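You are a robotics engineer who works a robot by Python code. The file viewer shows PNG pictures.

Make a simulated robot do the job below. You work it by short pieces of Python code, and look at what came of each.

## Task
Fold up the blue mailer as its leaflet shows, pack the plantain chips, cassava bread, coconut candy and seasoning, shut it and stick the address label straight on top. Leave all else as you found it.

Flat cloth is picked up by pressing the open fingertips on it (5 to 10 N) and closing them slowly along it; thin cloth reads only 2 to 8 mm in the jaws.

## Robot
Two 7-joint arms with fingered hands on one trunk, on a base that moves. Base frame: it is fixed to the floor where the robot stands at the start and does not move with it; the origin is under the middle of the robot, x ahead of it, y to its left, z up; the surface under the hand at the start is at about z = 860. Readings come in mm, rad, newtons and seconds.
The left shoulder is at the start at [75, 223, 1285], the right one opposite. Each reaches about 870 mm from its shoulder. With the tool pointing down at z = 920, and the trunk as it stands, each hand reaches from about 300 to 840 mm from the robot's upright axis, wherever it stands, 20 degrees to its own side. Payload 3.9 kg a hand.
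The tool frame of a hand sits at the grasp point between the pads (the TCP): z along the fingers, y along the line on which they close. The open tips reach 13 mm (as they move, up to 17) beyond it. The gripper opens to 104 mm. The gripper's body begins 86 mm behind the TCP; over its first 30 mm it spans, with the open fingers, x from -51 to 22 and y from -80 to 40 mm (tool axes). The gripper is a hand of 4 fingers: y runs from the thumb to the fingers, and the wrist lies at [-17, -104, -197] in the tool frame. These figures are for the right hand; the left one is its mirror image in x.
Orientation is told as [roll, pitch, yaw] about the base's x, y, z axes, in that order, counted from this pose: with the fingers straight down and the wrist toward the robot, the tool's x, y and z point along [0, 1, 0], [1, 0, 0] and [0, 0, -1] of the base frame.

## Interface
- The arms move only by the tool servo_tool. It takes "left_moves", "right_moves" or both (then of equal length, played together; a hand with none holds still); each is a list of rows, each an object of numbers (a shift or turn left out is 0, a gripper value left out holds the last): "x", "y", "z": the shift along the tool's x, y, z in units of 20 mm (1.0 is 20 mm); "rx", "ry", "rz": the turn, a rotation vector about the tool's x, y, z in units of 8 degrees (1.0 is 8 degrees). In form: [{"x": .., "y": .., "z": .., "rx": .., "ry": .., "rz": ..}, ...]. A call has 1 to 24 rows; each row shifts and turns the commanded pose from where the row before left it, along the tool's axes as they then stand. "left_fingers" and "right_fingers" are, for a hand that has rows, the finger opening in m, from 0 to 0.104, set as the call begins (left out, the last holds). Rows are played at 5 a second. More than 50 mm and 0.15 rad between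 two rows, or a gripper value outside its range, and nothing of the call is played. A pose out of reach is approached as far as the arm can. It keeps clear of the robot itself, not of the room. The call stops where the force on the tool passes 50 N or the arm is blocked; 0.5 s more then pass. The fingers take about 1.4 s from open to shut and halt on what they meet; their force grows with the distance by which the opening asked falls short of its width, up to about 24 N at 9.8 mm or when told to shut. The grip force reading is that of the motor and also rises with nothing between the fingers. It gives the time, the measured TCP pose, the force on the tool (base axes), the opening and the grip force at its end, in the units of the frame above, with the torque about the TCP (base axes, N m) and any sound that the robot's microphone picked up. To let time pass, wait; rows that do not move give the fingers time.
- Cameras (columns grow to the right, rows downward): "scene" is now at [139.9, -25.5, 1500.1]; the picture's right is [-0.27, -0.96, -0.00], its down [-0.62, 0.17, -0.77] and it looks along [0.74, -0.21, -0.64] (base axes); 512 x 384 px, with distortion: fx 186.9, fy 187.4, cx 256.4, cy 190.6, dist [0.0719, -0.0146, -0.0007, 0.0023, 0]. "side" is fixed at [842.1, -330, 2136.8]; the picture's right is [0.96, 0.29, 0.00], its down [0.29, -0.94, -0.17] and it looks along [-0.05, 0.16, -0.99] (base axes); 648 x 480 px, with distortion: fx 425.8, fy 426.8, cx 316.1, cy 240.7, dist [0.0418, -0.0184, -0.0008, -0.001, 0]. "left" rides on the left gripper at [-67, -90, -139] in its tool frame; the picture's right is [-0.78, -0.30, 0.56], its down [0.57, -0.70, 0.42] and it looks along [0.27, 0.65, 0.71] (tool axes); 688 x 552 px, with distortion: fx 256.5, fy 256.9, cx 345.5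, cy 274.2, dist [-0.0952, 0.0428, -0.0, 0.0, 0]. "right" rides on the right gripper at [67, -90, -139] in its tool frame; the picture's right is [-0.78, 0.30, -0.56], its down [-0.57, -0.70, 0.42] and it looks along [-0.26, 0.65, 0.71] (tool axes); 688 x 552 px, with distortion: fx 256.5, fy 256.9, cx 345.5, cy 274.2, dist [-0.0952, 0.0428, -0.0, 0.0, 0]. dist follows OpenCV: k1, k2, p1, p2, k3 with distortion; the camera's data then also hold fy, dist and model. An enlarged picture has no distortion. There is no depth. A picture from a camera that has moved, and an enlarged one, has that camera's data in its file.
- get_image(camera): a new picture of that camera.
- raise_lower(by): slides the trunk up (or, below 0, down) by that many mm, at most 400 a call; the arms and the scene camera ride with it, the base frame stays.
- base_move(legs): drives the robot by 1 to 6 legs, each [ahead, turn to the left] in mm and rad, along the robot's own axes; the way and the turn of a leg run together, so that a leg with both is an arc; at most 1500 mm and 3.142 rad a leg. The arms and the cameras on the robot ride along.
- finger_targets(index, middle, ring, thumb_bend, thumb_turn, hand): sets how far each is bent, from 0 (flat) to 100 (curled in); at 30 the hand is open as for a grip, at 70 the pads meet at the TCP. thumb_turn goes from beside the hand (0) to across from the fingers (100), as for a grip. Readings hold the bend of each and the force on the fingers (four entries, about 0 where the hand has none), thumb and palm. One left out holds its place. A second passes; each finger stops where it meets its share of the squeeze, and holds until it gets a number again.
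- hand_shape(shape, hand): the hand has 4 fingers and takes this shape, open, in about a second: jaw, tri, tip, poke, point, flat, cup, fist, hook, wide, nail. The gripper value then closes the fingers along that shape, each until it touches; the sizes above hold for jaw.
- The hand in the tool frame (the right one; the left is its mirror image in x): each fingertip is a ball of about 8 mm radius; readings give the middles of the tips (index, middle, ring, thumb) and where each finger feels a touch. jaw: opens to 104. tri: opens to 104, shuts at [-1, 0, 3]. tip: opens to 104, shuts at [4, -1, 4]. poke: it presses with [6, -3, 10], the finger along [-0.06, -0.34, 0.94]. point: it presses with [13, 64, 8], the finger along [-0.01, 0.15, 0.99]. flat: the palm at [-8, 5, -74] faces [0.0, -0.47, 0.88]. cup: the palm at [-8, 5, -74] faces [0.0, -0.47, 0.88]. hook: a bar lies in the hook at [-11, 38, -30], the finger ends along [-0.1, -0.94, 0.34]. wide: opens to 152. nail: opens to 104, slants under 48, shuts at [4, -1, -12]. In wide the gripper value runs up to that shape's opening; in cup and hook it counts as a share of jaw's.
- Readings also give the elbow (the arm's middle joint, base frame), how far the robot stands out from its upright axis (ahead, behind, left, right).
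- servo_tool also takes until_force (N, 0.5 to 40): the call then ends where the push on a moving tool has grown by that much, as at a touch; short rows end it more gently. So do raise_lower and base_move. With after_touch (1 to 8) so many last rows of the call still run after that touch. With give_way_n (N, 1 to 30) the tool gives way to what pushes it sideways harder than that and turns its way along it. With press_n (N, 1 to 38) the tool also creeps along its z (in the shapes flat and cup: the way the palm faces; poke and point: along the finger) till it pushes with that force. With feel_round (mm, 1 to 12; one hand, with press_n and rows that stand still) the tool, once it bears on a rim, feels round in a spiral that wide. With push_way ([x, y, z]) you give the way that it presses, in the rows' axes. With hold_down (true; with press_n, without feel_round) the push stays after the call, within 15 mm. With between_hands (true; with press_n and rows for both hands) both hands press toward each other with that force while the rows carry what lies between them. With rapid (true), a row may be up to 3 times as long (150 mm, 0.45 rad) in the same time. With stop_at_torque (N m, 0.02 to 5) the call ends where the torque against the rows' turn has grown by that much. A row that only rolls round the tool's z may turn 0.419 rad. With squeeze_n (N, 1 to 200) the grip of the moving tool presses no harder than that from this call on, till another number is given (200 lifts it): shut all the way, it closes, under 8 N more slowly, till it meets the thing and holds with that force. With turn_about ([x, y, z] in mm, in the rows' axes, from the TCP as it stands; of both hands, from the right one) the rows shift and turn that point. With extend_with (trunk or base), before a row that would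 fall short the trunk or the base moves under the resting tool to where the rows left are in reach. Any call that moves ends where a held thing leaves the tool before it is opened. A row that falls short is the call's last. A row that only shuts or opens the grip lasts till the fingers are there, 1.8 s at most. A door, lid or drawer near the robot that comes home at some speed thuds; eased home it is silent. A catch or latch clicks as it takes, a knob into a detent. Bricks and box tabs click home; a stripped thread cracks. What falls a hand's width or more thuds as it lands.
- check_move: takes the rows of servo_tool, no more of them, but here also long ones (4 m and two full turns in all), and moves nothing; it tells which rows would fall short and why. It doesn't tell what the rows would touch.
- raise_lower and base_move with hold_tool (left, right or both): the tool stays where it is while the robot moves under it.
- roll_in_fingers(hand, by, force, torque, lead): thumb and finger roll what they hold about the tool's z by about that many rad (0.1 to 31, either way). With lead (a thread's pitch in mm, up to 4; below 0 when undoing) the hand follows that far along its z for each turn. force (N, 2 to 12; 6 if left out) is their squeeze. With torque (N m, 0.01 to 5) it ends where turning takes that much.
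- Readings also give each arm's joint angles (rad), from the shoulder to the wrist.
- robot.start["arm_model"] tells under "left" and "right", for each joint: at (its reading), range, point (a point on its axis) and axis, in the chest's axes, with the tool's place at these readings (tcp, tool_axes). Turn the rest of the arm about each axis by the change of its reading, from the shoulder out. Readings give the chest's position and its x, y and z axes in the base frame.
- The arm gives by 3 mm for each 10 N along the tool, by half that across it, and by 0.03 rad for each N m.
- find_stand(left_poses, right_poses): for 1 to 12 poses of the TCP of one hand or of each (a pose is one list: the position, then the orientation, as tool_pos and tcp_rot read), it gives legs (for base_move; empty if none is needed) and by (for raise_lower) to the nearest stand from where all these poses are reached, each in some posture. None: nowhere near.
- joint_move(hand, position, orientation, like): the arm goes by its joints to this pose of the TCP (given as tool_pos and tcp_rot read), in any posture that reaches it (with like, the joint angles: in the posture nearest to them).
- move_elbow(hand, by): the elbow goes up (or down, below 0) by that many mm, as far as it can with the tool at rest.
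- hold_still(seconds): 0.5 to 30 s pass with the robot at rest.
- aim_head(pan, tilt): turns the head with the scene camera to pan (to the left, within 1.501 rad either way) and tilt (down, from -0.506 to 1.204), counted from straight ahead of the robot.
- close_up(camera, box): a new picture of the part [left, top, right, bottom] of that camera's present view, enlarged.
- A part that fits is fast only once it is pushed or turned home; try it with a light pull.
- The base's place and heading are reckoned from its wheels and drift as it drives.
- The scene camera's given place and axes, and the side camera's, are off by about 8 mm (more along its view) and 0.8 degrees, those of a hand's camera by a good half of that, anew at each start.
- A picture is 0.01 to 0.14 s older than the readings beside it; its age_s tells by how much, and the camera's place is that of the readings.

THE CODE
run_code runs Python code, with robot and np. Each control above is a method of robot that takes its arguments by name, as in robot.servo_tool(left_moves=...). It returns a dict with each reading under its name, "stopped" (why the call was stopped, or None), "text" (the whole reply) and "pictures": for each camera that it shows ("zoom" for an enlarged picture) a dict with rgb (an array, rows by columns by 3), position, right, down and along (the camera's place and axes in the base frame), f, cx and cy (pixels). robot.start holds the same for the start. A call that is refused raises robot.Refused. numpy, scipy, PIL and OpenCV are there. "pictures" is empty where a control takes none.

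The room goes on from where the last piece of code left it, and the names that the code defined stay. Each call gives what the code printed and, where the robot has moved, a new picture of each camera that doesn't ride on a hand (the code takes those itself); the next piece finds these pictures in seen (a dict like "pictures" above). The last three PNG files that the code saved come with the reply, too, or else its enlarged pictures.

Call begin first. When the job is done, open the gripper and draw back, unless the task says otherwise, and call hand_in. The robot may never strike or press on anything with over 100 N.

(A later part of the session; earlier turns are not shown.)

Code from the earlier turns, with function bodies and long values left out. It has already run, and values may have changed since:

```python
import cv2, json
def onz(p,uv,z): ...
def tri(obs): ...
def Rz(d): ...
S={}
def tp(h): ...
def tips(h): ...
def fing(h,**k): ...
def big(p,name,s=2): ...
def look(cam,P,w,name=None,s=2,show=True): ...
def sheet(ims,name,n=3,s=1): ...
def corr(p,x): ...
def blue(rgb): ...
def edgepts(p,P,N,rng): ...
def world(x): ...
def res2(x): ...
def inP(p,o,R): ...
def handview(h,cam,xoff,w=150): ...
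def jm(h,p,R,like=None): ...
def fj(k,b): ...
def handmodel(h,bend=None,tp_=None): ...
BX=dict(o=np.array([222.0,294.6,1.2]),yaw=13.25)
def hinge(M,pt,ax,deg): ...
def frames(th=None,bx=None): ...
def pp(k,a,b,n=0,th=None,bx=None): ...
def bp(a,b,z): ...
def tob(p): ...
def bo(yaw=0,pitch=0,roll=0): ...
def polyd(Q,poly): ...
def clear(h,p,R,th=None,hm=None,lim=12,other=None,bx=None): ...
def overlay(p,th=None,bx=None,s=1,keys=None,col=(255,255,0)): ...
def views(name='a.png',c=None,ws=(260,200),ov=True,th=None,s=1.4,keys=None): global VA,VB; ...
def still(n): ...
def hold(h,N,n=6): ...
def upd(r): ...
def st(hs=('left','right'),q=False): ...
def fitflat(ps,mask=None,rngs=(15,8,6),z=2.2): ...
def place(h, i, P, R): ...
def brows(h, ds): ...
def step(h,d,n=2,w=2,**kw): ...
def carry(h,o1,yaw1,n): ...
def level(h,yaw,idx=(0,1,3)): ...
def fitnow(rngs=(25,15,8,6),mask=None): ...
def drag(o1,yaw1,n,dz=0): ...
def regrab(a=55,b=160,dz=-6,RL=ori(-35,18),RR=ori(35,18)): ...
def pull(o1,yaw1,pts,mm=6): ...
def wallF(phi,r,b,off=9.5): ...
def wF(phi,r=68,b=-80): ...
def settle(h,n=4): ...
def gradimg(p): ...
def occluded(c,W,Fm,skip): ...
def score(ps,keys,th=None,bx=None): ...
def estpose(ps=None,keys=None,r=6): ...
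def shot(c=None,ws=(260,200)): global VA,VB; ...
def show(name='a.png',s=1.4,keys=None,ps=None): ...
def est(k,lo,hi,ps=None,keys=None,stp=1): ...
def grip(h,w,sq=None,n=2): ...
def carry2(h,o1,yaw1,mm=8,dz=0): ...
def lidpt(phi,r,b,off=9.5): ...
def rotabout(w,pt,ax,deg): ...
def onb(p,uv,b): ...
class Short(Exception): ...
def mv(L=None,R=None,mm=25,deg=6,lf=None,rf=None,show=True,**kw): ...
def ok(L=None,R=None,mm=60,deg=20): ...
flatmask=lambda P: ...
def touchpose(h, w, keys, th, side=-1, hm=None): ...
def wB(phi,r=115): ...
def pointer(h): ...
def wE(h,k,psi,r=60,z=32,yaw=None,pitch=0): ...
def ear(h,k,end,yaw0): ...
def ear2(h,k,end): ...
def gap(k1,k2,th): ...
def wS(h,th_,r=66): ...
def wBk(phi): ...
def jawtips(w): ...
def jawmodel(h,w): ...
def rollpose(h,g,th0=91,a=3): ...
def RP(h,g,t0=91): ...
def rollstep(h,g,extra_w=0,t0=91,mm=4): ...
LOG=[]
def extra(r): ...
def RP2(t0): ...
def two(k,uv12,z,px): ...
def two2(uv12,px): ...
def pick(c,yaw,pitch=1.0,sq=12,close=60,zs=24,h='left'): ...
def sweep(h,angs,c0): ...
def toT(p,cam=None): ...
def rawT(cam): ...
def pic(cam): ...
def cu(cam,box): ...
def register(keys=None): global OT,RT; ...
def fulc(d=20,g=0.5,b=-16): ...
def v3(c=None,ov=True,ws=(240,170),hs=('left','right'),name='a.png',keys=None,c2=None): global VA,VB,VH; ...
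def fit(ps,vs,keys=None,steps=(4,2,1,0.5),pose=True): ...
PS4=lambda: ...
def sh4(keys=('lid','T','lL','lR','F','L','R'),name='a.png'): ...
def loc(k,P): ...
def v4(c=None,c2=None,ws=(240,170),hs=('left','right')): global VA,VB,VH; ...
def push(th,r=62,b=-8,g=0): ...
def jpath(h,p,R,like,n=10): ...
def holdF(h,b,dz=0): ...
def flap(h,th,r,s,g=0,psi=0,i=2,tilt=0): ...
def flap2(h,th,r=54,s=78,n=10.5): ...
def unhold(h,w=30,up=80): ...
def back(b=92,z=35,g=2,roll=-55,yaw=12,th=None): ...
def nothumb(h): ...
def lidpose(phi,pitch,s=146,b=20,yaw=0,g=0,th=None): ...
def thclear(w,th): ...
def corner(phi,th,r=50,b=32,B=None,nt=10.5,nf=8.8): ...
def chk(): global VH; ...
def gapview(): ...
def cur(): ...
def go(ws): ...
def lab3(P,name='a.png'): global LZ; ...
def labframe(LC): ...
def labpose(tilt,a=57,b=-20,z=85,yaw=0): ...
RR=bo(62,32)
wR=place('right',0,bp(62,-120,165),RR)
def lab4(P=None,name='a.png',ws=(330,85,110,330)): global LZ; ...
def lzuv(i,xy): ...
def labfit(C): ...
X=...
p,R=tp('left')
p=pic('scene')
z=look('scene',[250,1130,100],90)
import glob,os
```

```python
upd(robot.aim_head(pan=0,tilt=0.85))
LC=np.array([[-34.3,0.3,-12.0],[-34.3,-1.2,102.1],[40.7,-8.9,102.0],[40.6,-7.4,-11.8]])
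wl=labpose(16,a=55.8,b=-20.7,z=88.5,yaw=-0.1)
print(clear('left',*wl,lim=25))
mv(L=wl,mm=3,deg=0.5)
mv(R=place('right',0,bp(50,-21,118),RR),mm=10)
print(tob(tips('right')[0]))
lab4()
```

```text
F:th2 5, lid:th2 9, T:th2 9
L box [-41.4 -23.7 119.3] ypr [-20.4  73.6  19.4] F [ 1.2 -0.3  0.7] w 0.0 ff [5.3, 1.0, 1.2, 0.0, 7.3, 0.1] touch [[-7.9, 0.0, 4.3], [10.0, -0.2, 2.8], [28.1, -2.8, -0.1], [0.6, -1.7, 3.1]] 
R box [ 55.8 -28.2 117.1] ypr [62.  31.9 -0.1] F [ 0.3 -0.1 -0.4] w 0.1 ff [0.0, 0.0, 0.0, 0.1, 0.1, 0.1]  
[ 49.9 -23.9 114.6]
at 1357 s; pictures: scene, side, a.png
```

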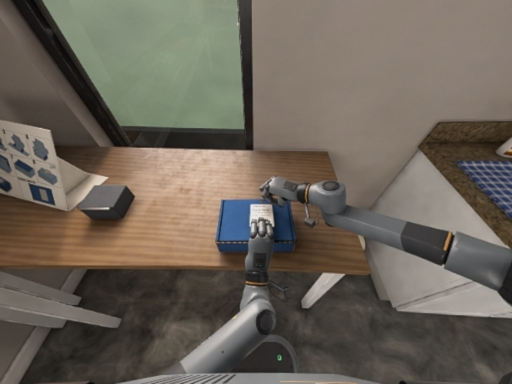

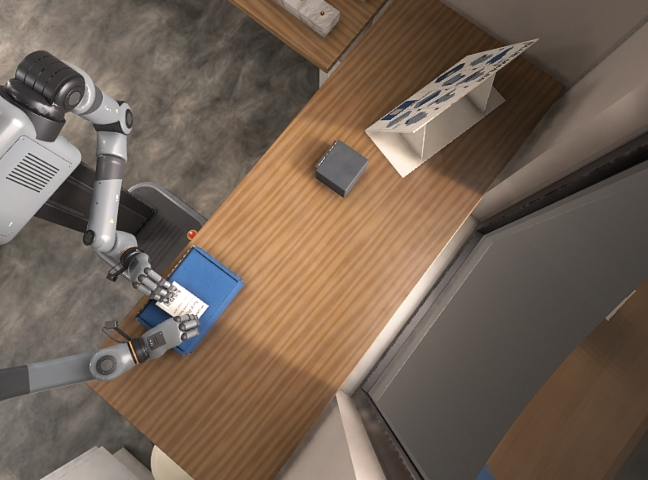

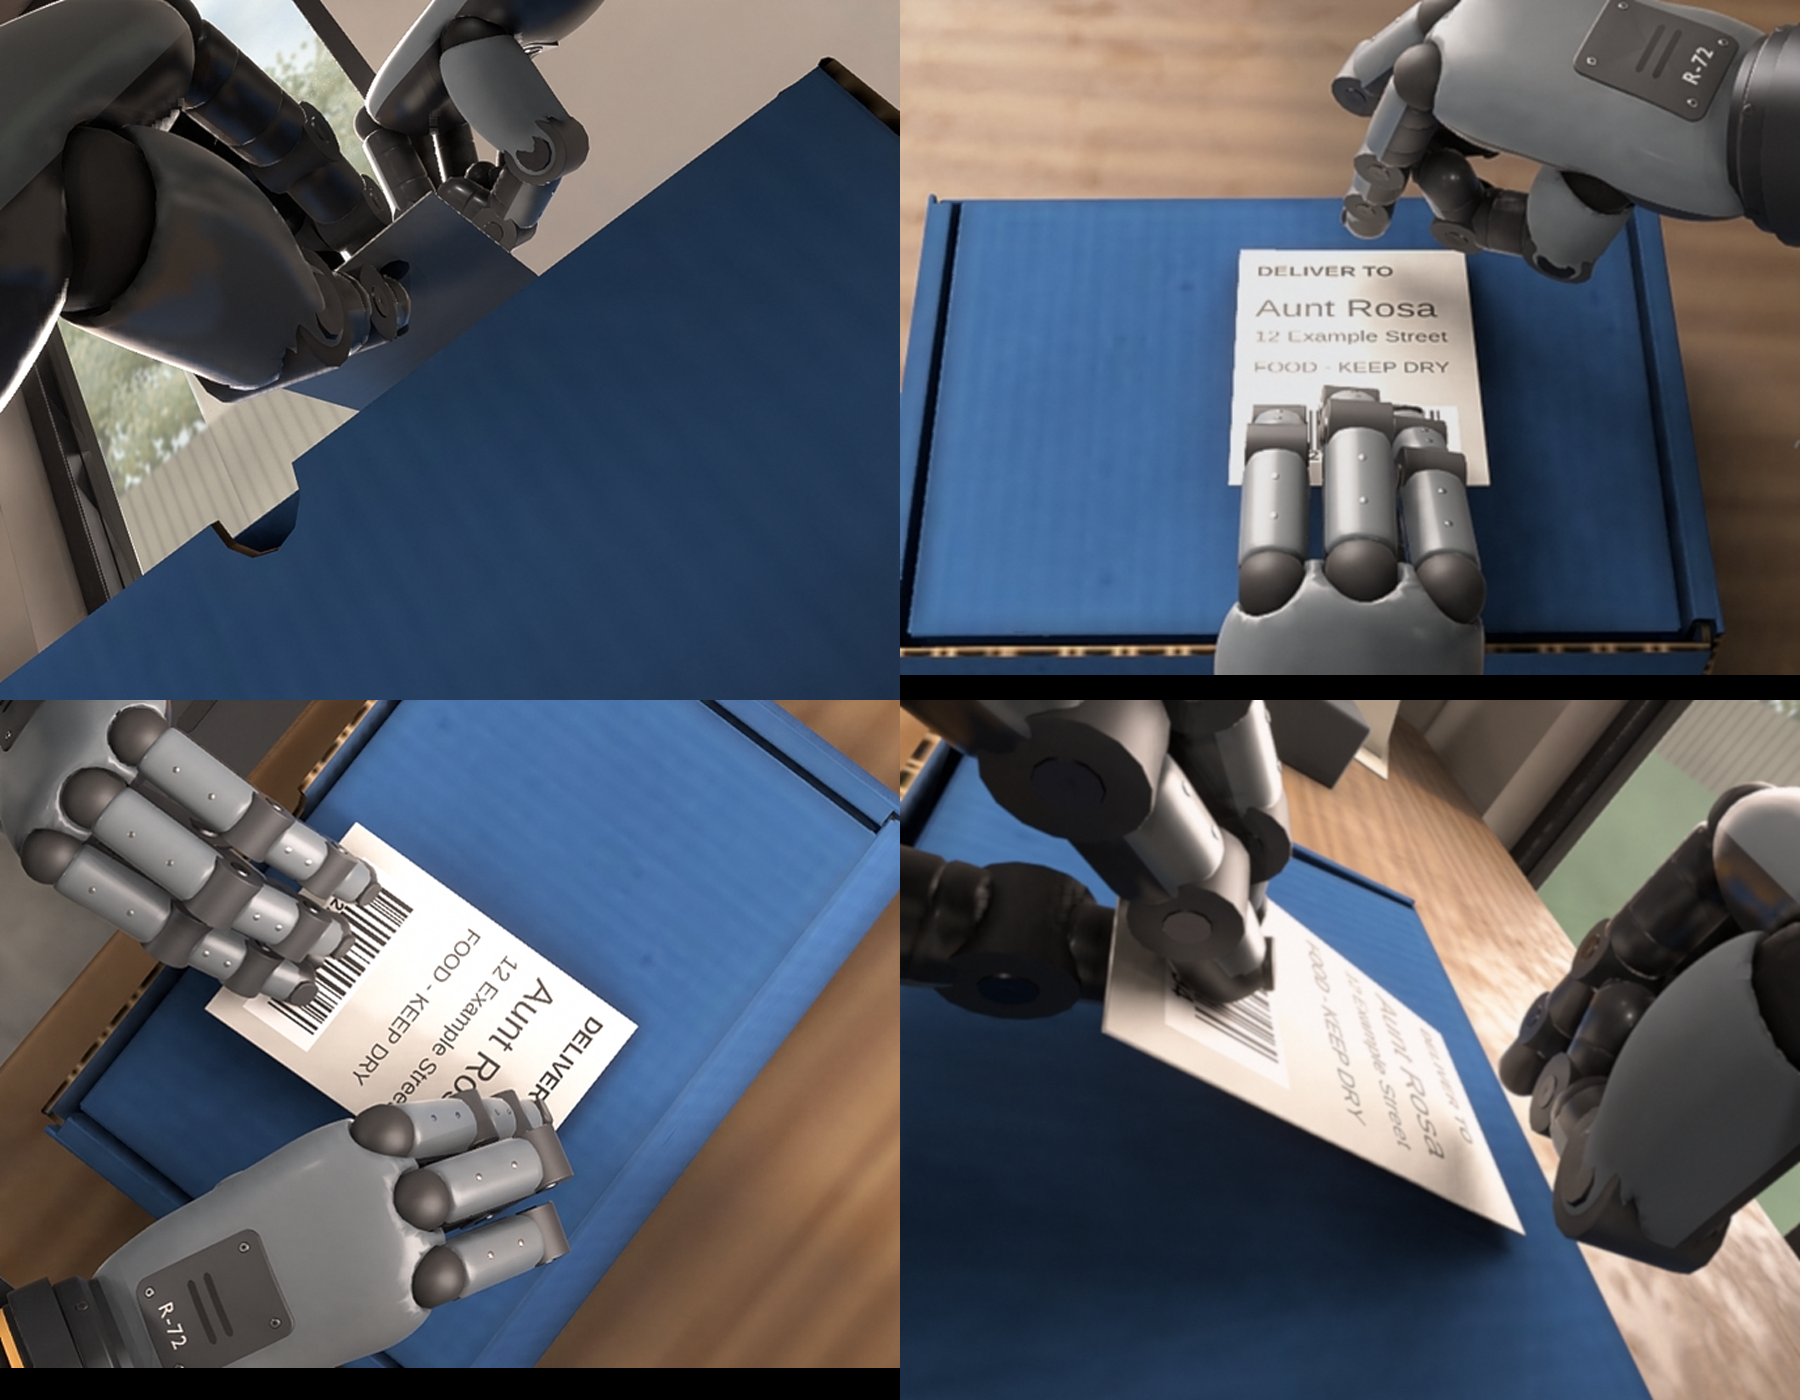

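```python
X=labfit({'NR':[(437,191),(1490,486),(205,1009),(1102,1031)],'FR':[None,(1463,250),None,(1525,1234)],'FL':[None,(1240,250),(638,1027),(1440,1034)],'NL':[None,(1229,486),(356,823)]})
for i in range(5):
    upd(robot.hold_still(seconds=0.5)); print(S['right_bend'],S['right_fingertips'][0],S['right_fingertips'][3],S['right_finger forces'])
```

```text
NR [-53.2 -58.  119.9] [2.1, 4.1, 0.8, 16.2]
FR [ 53.3 -59.   90.2] [1.4, 2.6]
FL [56.2 17.1 88. ] [2.0, 1.3, 2.8]
NL [-53.5  17.6 117.7] [0.1, 0.4]
[71.0, 93.0, 95.0, 100.0, 100.0] [7.3, -0.4, 2.7] [6.6, -3.5, -40.2] [0.0, 0.1, 0.0, 0.0, 0.0, 0.0]
[71.0, 93.0, 95.0, 100.0, 100.0] [7.3, -0.4, 2.7] [6.6, -3.5, -40.2] [0.0, 0.0, 0.0, 0.0, 0.1, 0.0]
[71.0, 93.0, 95.0, 100.0, 100.0] [7.3, -0.4, 2.7] [6.6, -3.5, -40.2] [0.0, 0.1, 0.0, 0.0, 0.1, 0.0]
[71.0, 93.0, 95.0, 100.0, 100.0] [7.3, -0.4, 2.7] [6.6, -3.5, -40.2] [0.0, 0.0, 0.1, 0.1, 0.1, 0.0]
[71.0, 93.0, 95.0, 100.0, 100.0] [7.3, -0.4, 2.7] [6.6, -3.5, -40.2] [0.0, 0.0, 0.0, 0.0, 0.1, 0.1]
at 1360 s; pictures: scene, side
```

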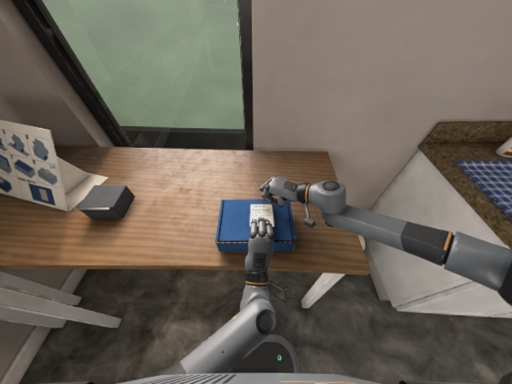

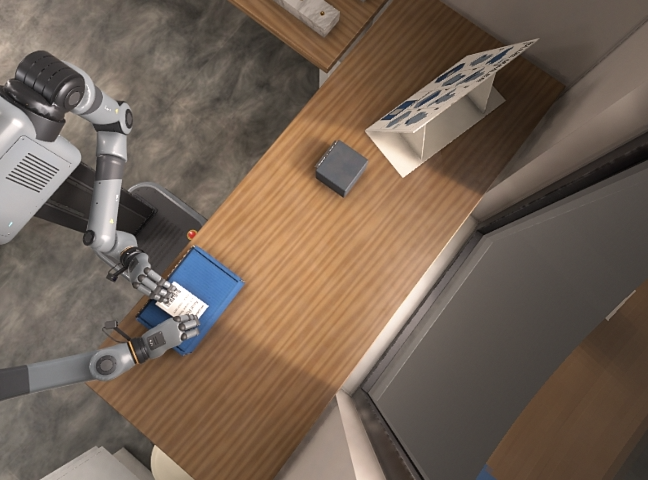

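```python
step('left',[0.3,0,-3.2],n=4,w=2); st(['left'])
mv(R=place('right',0,bp(48.5,-21,99),RR),mm=3)
print(tob(tips('right')[0]))
for i in range(8):
    step('right',[0,0,-1.2],n=1,w=3)
    ff=S['right_finger forces'][0]; print(tob(tips('right')[0]),ff,S['right_wrist_force'],S['left_wrist_force'])
    if ff>2.0: break
st()
lab4()
```

```text
L box [-40.2 -22.5 117. ] ypr [-20.3  73.6  19.3] F [-0.3 -0.6 -0.1] w 0.0 ff [5.1, 1.4, 1.0, 0.2, 7.5, 0.0] touch [[-7.3, 0.7, 3.9], [10.2, -1.1, 2.0], [29.6, -2.8, -1.6], [1.2, -0.6, 3.2]] 
R box [ 53.7 -24.3 102.4] ypr [62.  32.  -0.1] F [-0.3 -0.6 -0.4] w 0.1 ff [0.0, 0.0, 0.0, 0.0, 0.0, 0.0]  
[ 47.7 -19.9  99.9]
[ 48.1 -20.   99.1] 0.1 [0.0, 0.0, -0.2] [0.4, -0.7, -0.9]
[ 47.7 -20.1  97.8] 0.0 [-1.2, -0.6, 0.0] [-0.8, -0.7, 0.3]
[ 47.3 -20.4  97.2] 0.0 [-0.1, 0.1, -0.1] [-0.6, -0.9, -0.5]
[ 47.2 -19.4  96.4] 0.5 [0.6, 1.0, -0.3] [-0.1, -0.9, 1.0]
[ 48.5 -19.9  95.4] 1.4 [0.6, -0.5, 1.2] [-0.3, 0.3, 0.6]
[ 48.5 -19.6  94.9] 2.6 [0.1, -0.4, 2.1] [0.1, 0.1, 0.4]
L box [-40.5 -22.5 116.9] ypr [-20.2  73.6  19.3] F [0.1 0.1 0.4] w 0.0 ff [5.2, 1.0, 0.8, 0.0, 7.1, 0.1] touch [[-7.6, -0.5, 3.3], [10.9, -1.2, 1.8], [29.0, -3.4, -1.1], [0.1, -1.1, 3.0]] 
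R box [ 54.4 -24.   97.4] ypr [62.  32.  -0.1] F [ 0.2 -0.3  2.1] w 0.1 ff [2.6, 0.1, 0.0, 0.0, 0.0, 0.0] touch [[8.6, -4.3, 8.1], None, None, None]
at 1368 s; pictures: scene, side, a.png
```

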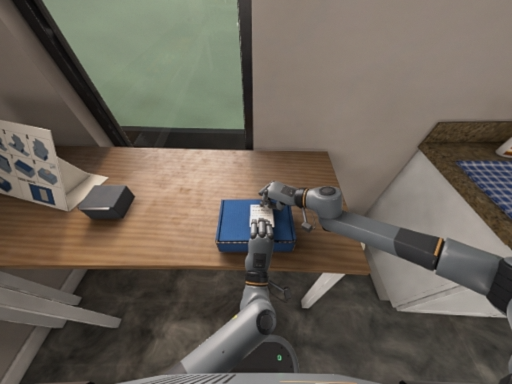

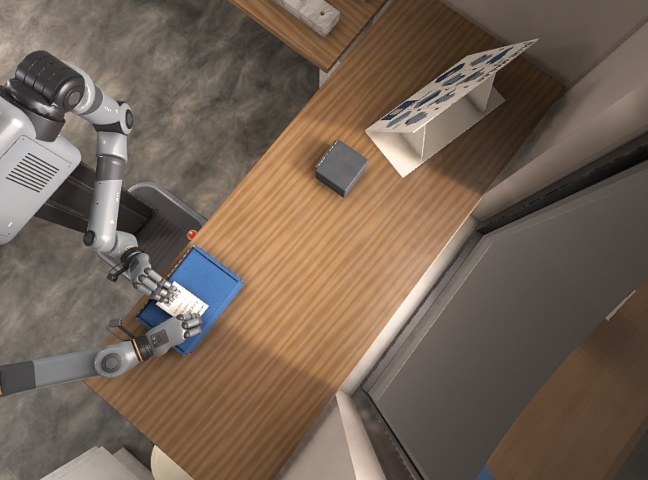

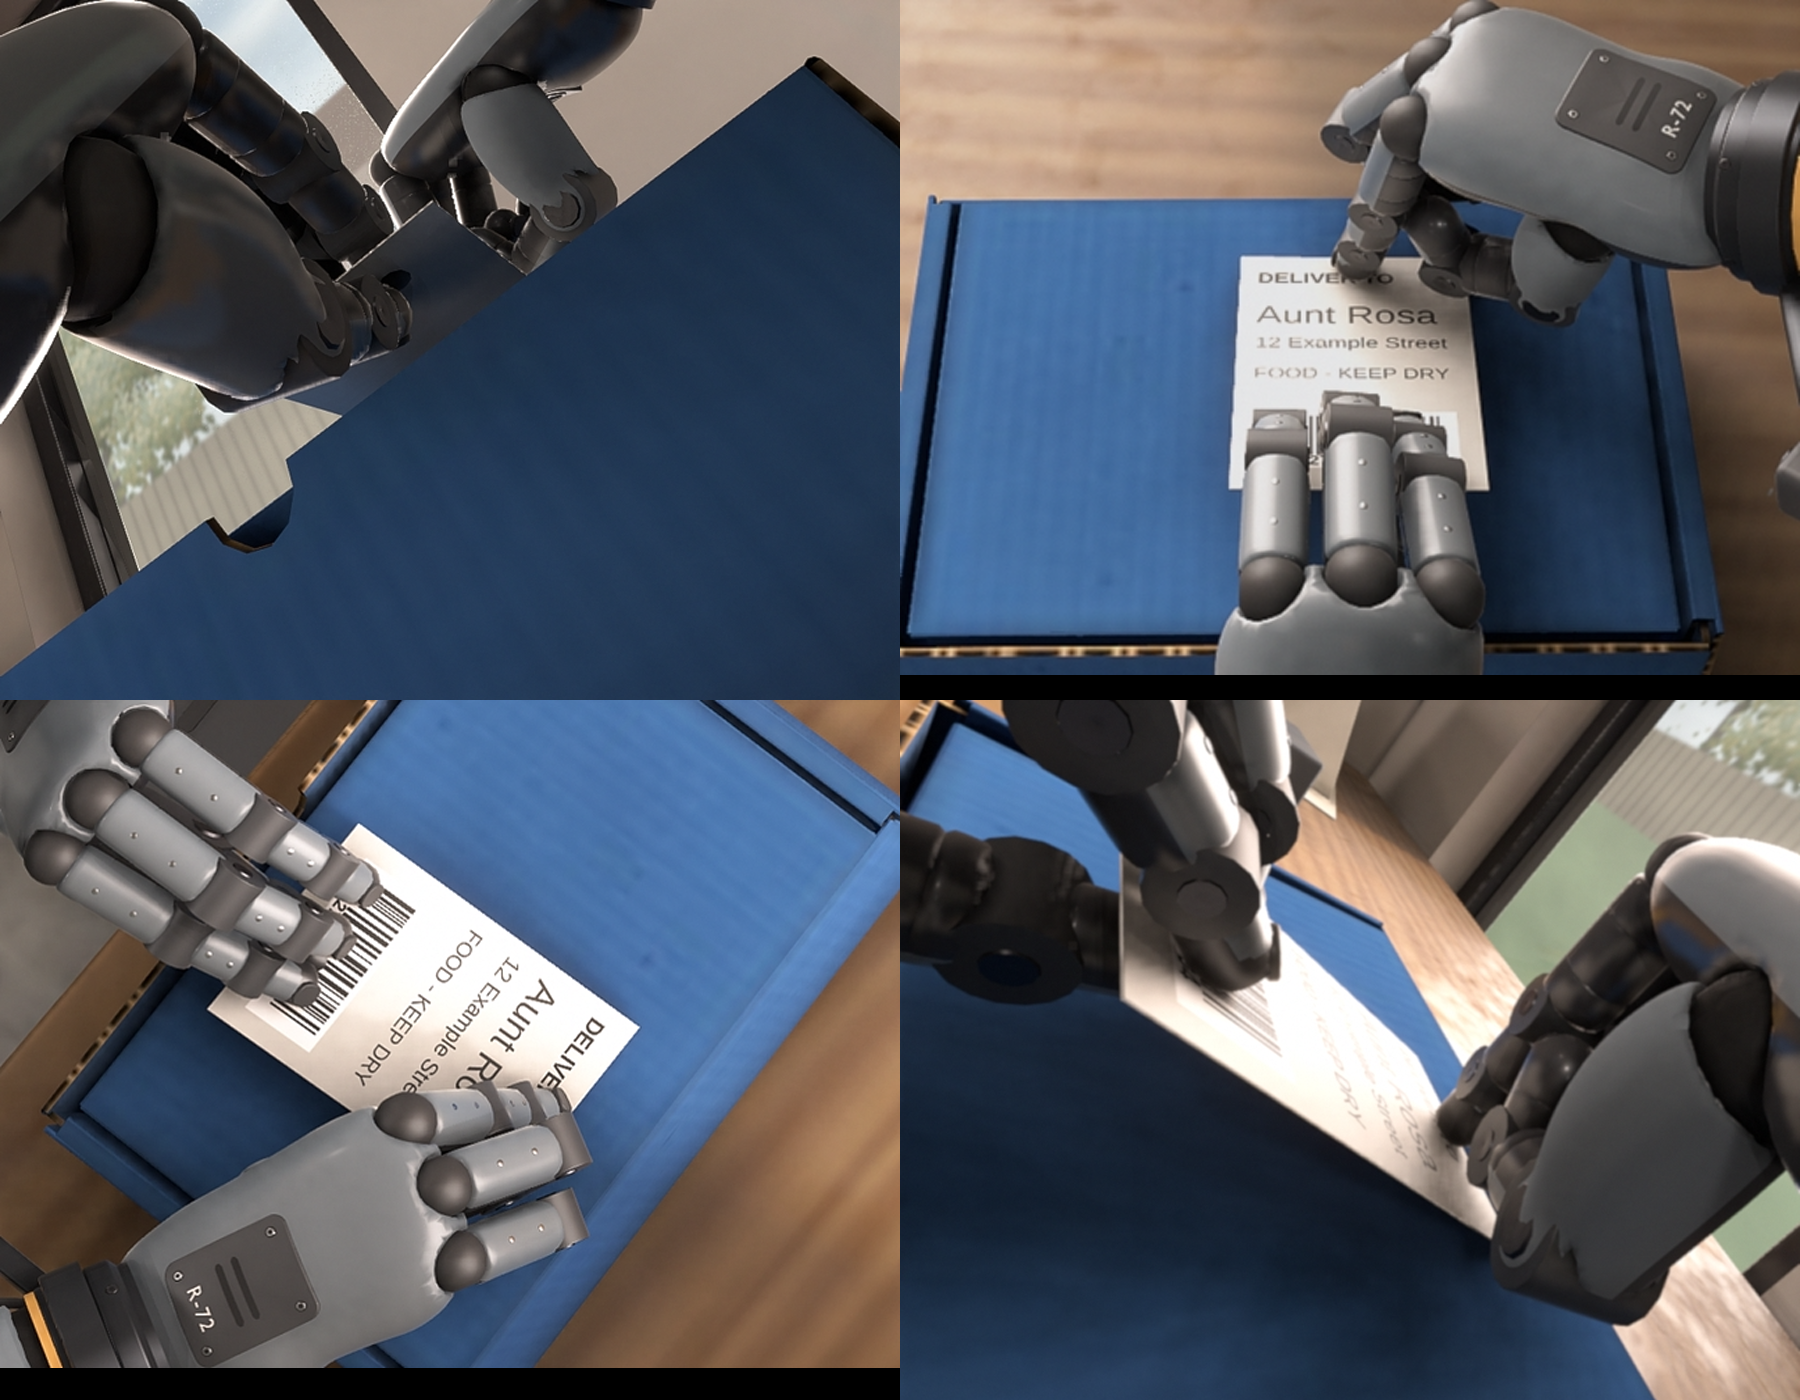

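```python
def down(h,N,n=5,hd=True):
    R=tp(h)[1]; d=R.T@[0,0,-1.]
    kw=dict(hold_down=True) if hd else {}
    r=upd(robot.servo_tool(**{h+'_moves':still(n)},press_n=N,push_way=d.tolist(),**kw)); extra(r); return r
down('right',4); st(); print(tob(tips('right')[0]))
fing('left',index=58,middle=58,ring=58); st(); print(S['left_bend'],S['left_fingertips'])
lab4()
```

```text
L box [-40.5 -22.5 117. ] ypr [-20.2  73.6  19.3] F [ 0.3 -0.1 -1.3] w 0.0 ff [5.2, 0.8, 0.8, 0.1, 7.2, 0.0] touch [[-8.5, 0.6, 4.2], [10.9, -0.8, 1.0], [28.1, -3.1, -1.4], [-0.2, -0.6, 2.6]] 
R box [ 54.1 -25.1  96.6] ypr [62.  32.  -0.1] F [ 0.2 -0.5  4. ] w 0.1 ff [3.9, 0.0, 0.1, 0.0, 0.0, 0.0] touch [[8.6, -4.3, 7.2], None, None, None] 
[ 48.1 -20.7  94.1]
L box [-40.7 -22.5 117.1] ypr [-20.2  73.6  19.3] F [-0.3  1.5 -0.4] w 8.4 ff [0.0, 0.0, 0.0, 0.1, 0.5, 0.0] touch [None, None, None, [0.1, 1.4, 3.5]] 
R box [ 54.2 -25.1  96.8] ypr [62.  32.  -0.1] F [ 0.1 -0.4  4.4] w 0.1 ff [3.8, 0.0, 0.0, 0.1, 0.0, 0.1] touch [[7.8, -4.2, 7.3], None, None, None] 
[65.0, 66.0, 65.0, 71.0, 100.0] [[-7.9, 14.7, 4.5], [11.1, 14.7, 2.4], [30.9, 14.6, 0.9], [0.8, -6.6, 3.4]]
at 1371 s; pictures: scene, side, a.png
```

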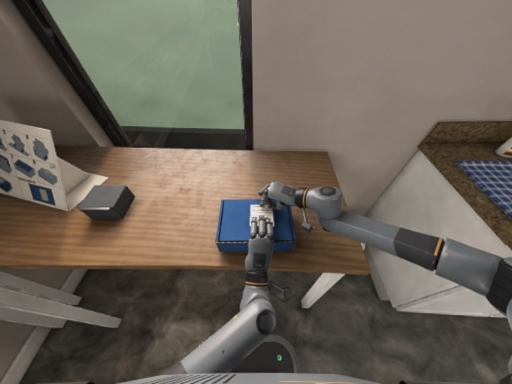

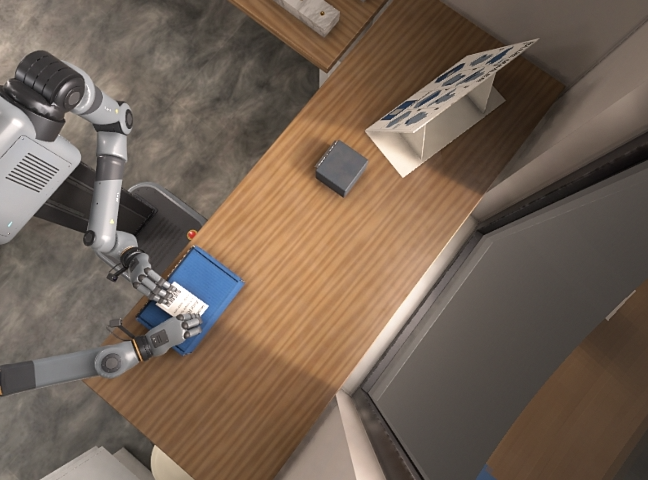

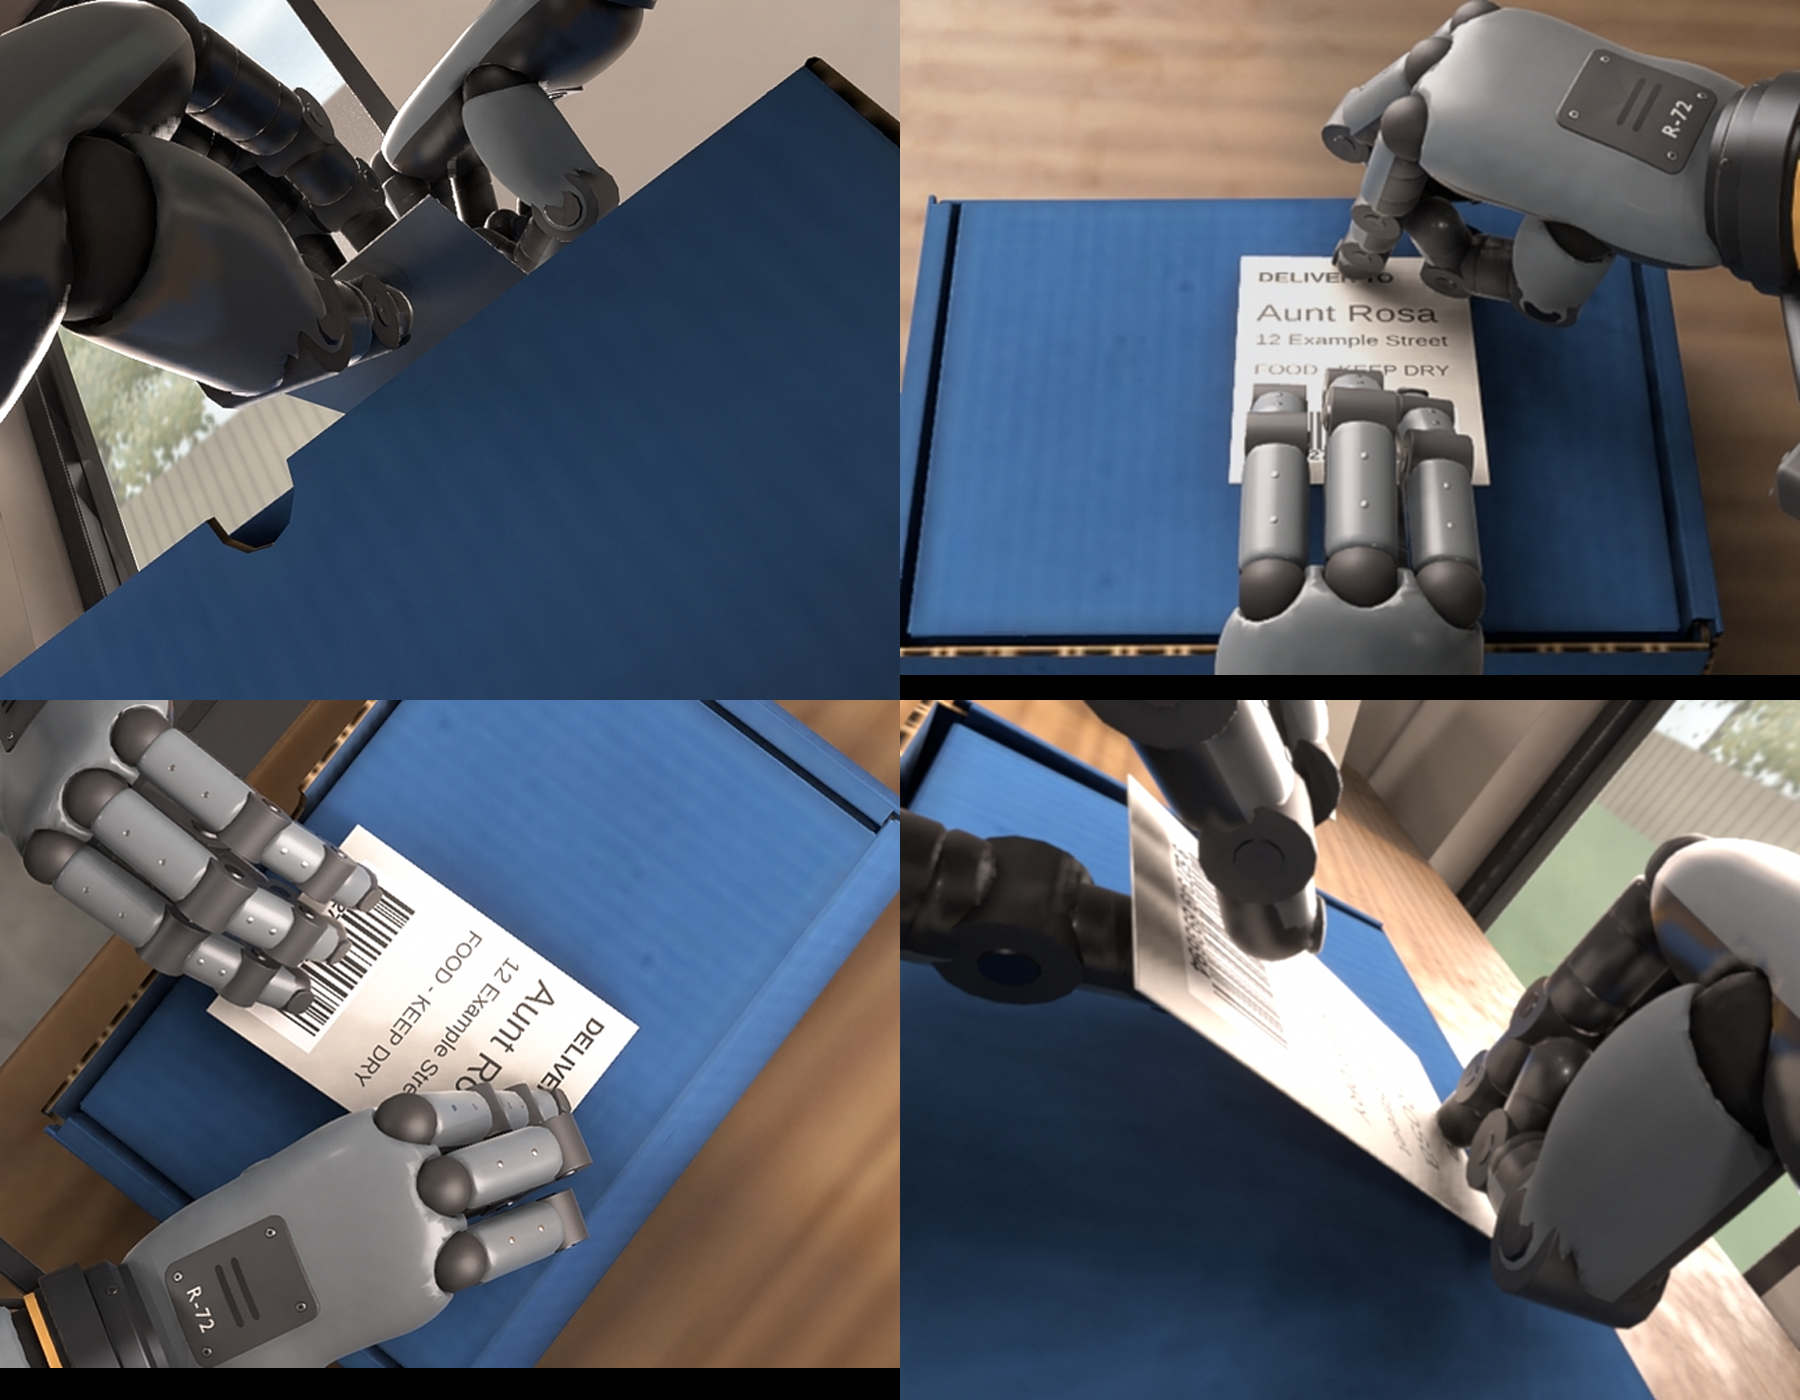

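```python
r=step('left',[-12,0,0],n=10,w=2); st(); print(S['left_bend'])
lab4()
```

```text
L box [-53.4 -24.  117.1] ypr [-20.4  73.6  19.4] F [ 0.5 -0.  -0.9] w 15.8 ff [0.0, 0.0, 0.0, 0.0, 0.2, 0.0]  
R box [ 54.9 -26.2  97.5] ypr [62.  32.  -0.1] F [ 0.  -0.4  3.4] w 0.1 ff [3.3, 0.0, 0.1, 0.0, 0.0, 0.0] touch [[8.0, -0.9, 7.3], None, None, None] 
[58.0, 59.0, 58.0, 73.0, 100.0]
at 1373 s; pictures: scene, side, a.png
```

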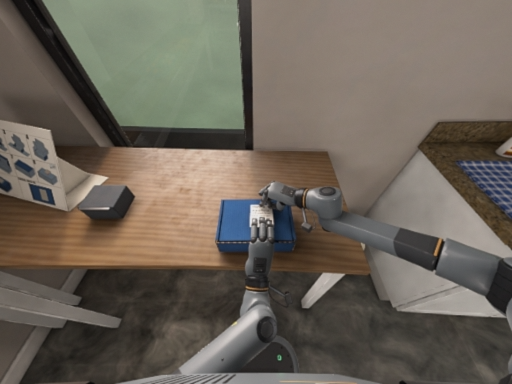

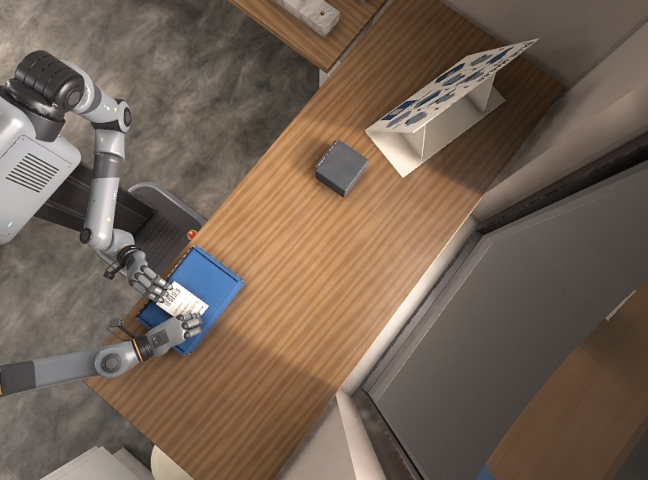

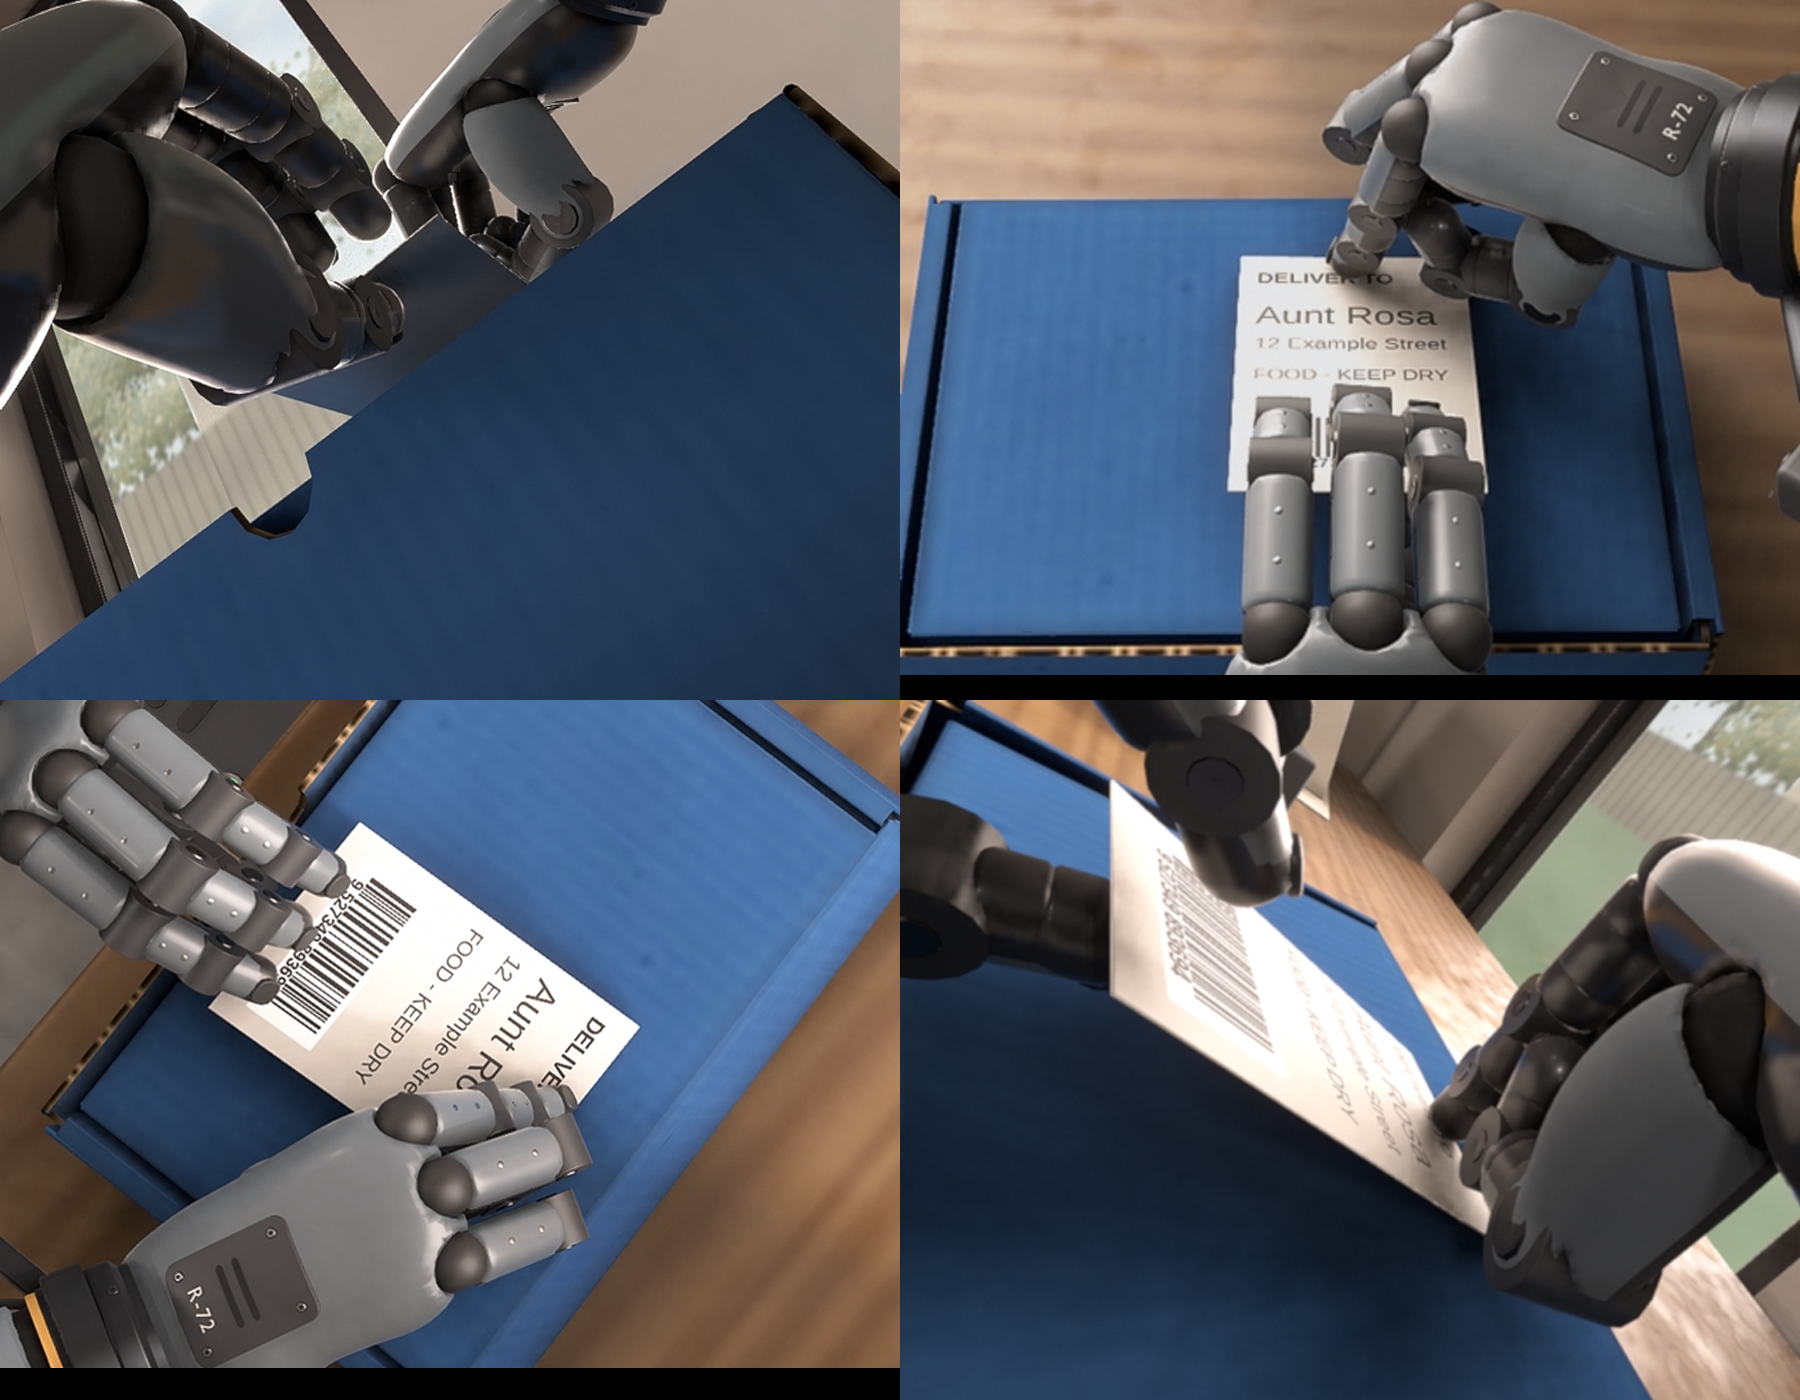

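```python
p,R=tp('left'); print(tob(tips('left')[3]))
for d in ([0,0,0],[-4,0,-4],[-8,0,-6],[-14,0,-7],[-22,0,-7]):
    print(d,clear('left',p+Rz(BX['yaw'])@d,R,lim=20))
r=step('left',[-4,0.4,-3],n=6,w=1); st(['left'])
r=step('left',[-5,0.4,-2],n=8,w=2); st()
lab4()
```

```text
[-51.9 -22.6 109.9]
[0, 0, 0] F:th1 6, lid:th1 12, T:th1 12
[-4, 0, -4] F:th2 5, lid:th2 11, T:th2 11
[-8, 0, -6] F:th2 5, lid:th2 10, T:th2 10
[-14, 0, -7] F:th2 7, lid:th2 12, T:th2 12
[-22, 0, -7] F:th3 9, lid:th3 12, T:th3 13
L box [-57.  -23.7 113.5] ypr [-20.4  73.6  19.4] F [-0.1  0.2 -1.1] w 15.7 ff [0.0, 0.0, 0.1, 0.1, 0.1, 0.0]  
L box [-62.7 -23.6 111. ] ypr [-20.4  73.6  19.4] F [-0.4 -0.   0. ] w 15.7 ff [0.1, 0.0, 0.0, 0.0, 0.2, 0.1]  
R box [ 55.9 -24.5  94.8] ypr [62.  32.  -0.1] F [-0.7 -0.9  3.1] w 0.1 ff [3.6, 0.0, 0.0, 0.0, 0.1, 0.0] touch [[8.6, -0.9, 8.0], None, None, None]
at 1377 s; pictures: scene, side, a.png
```

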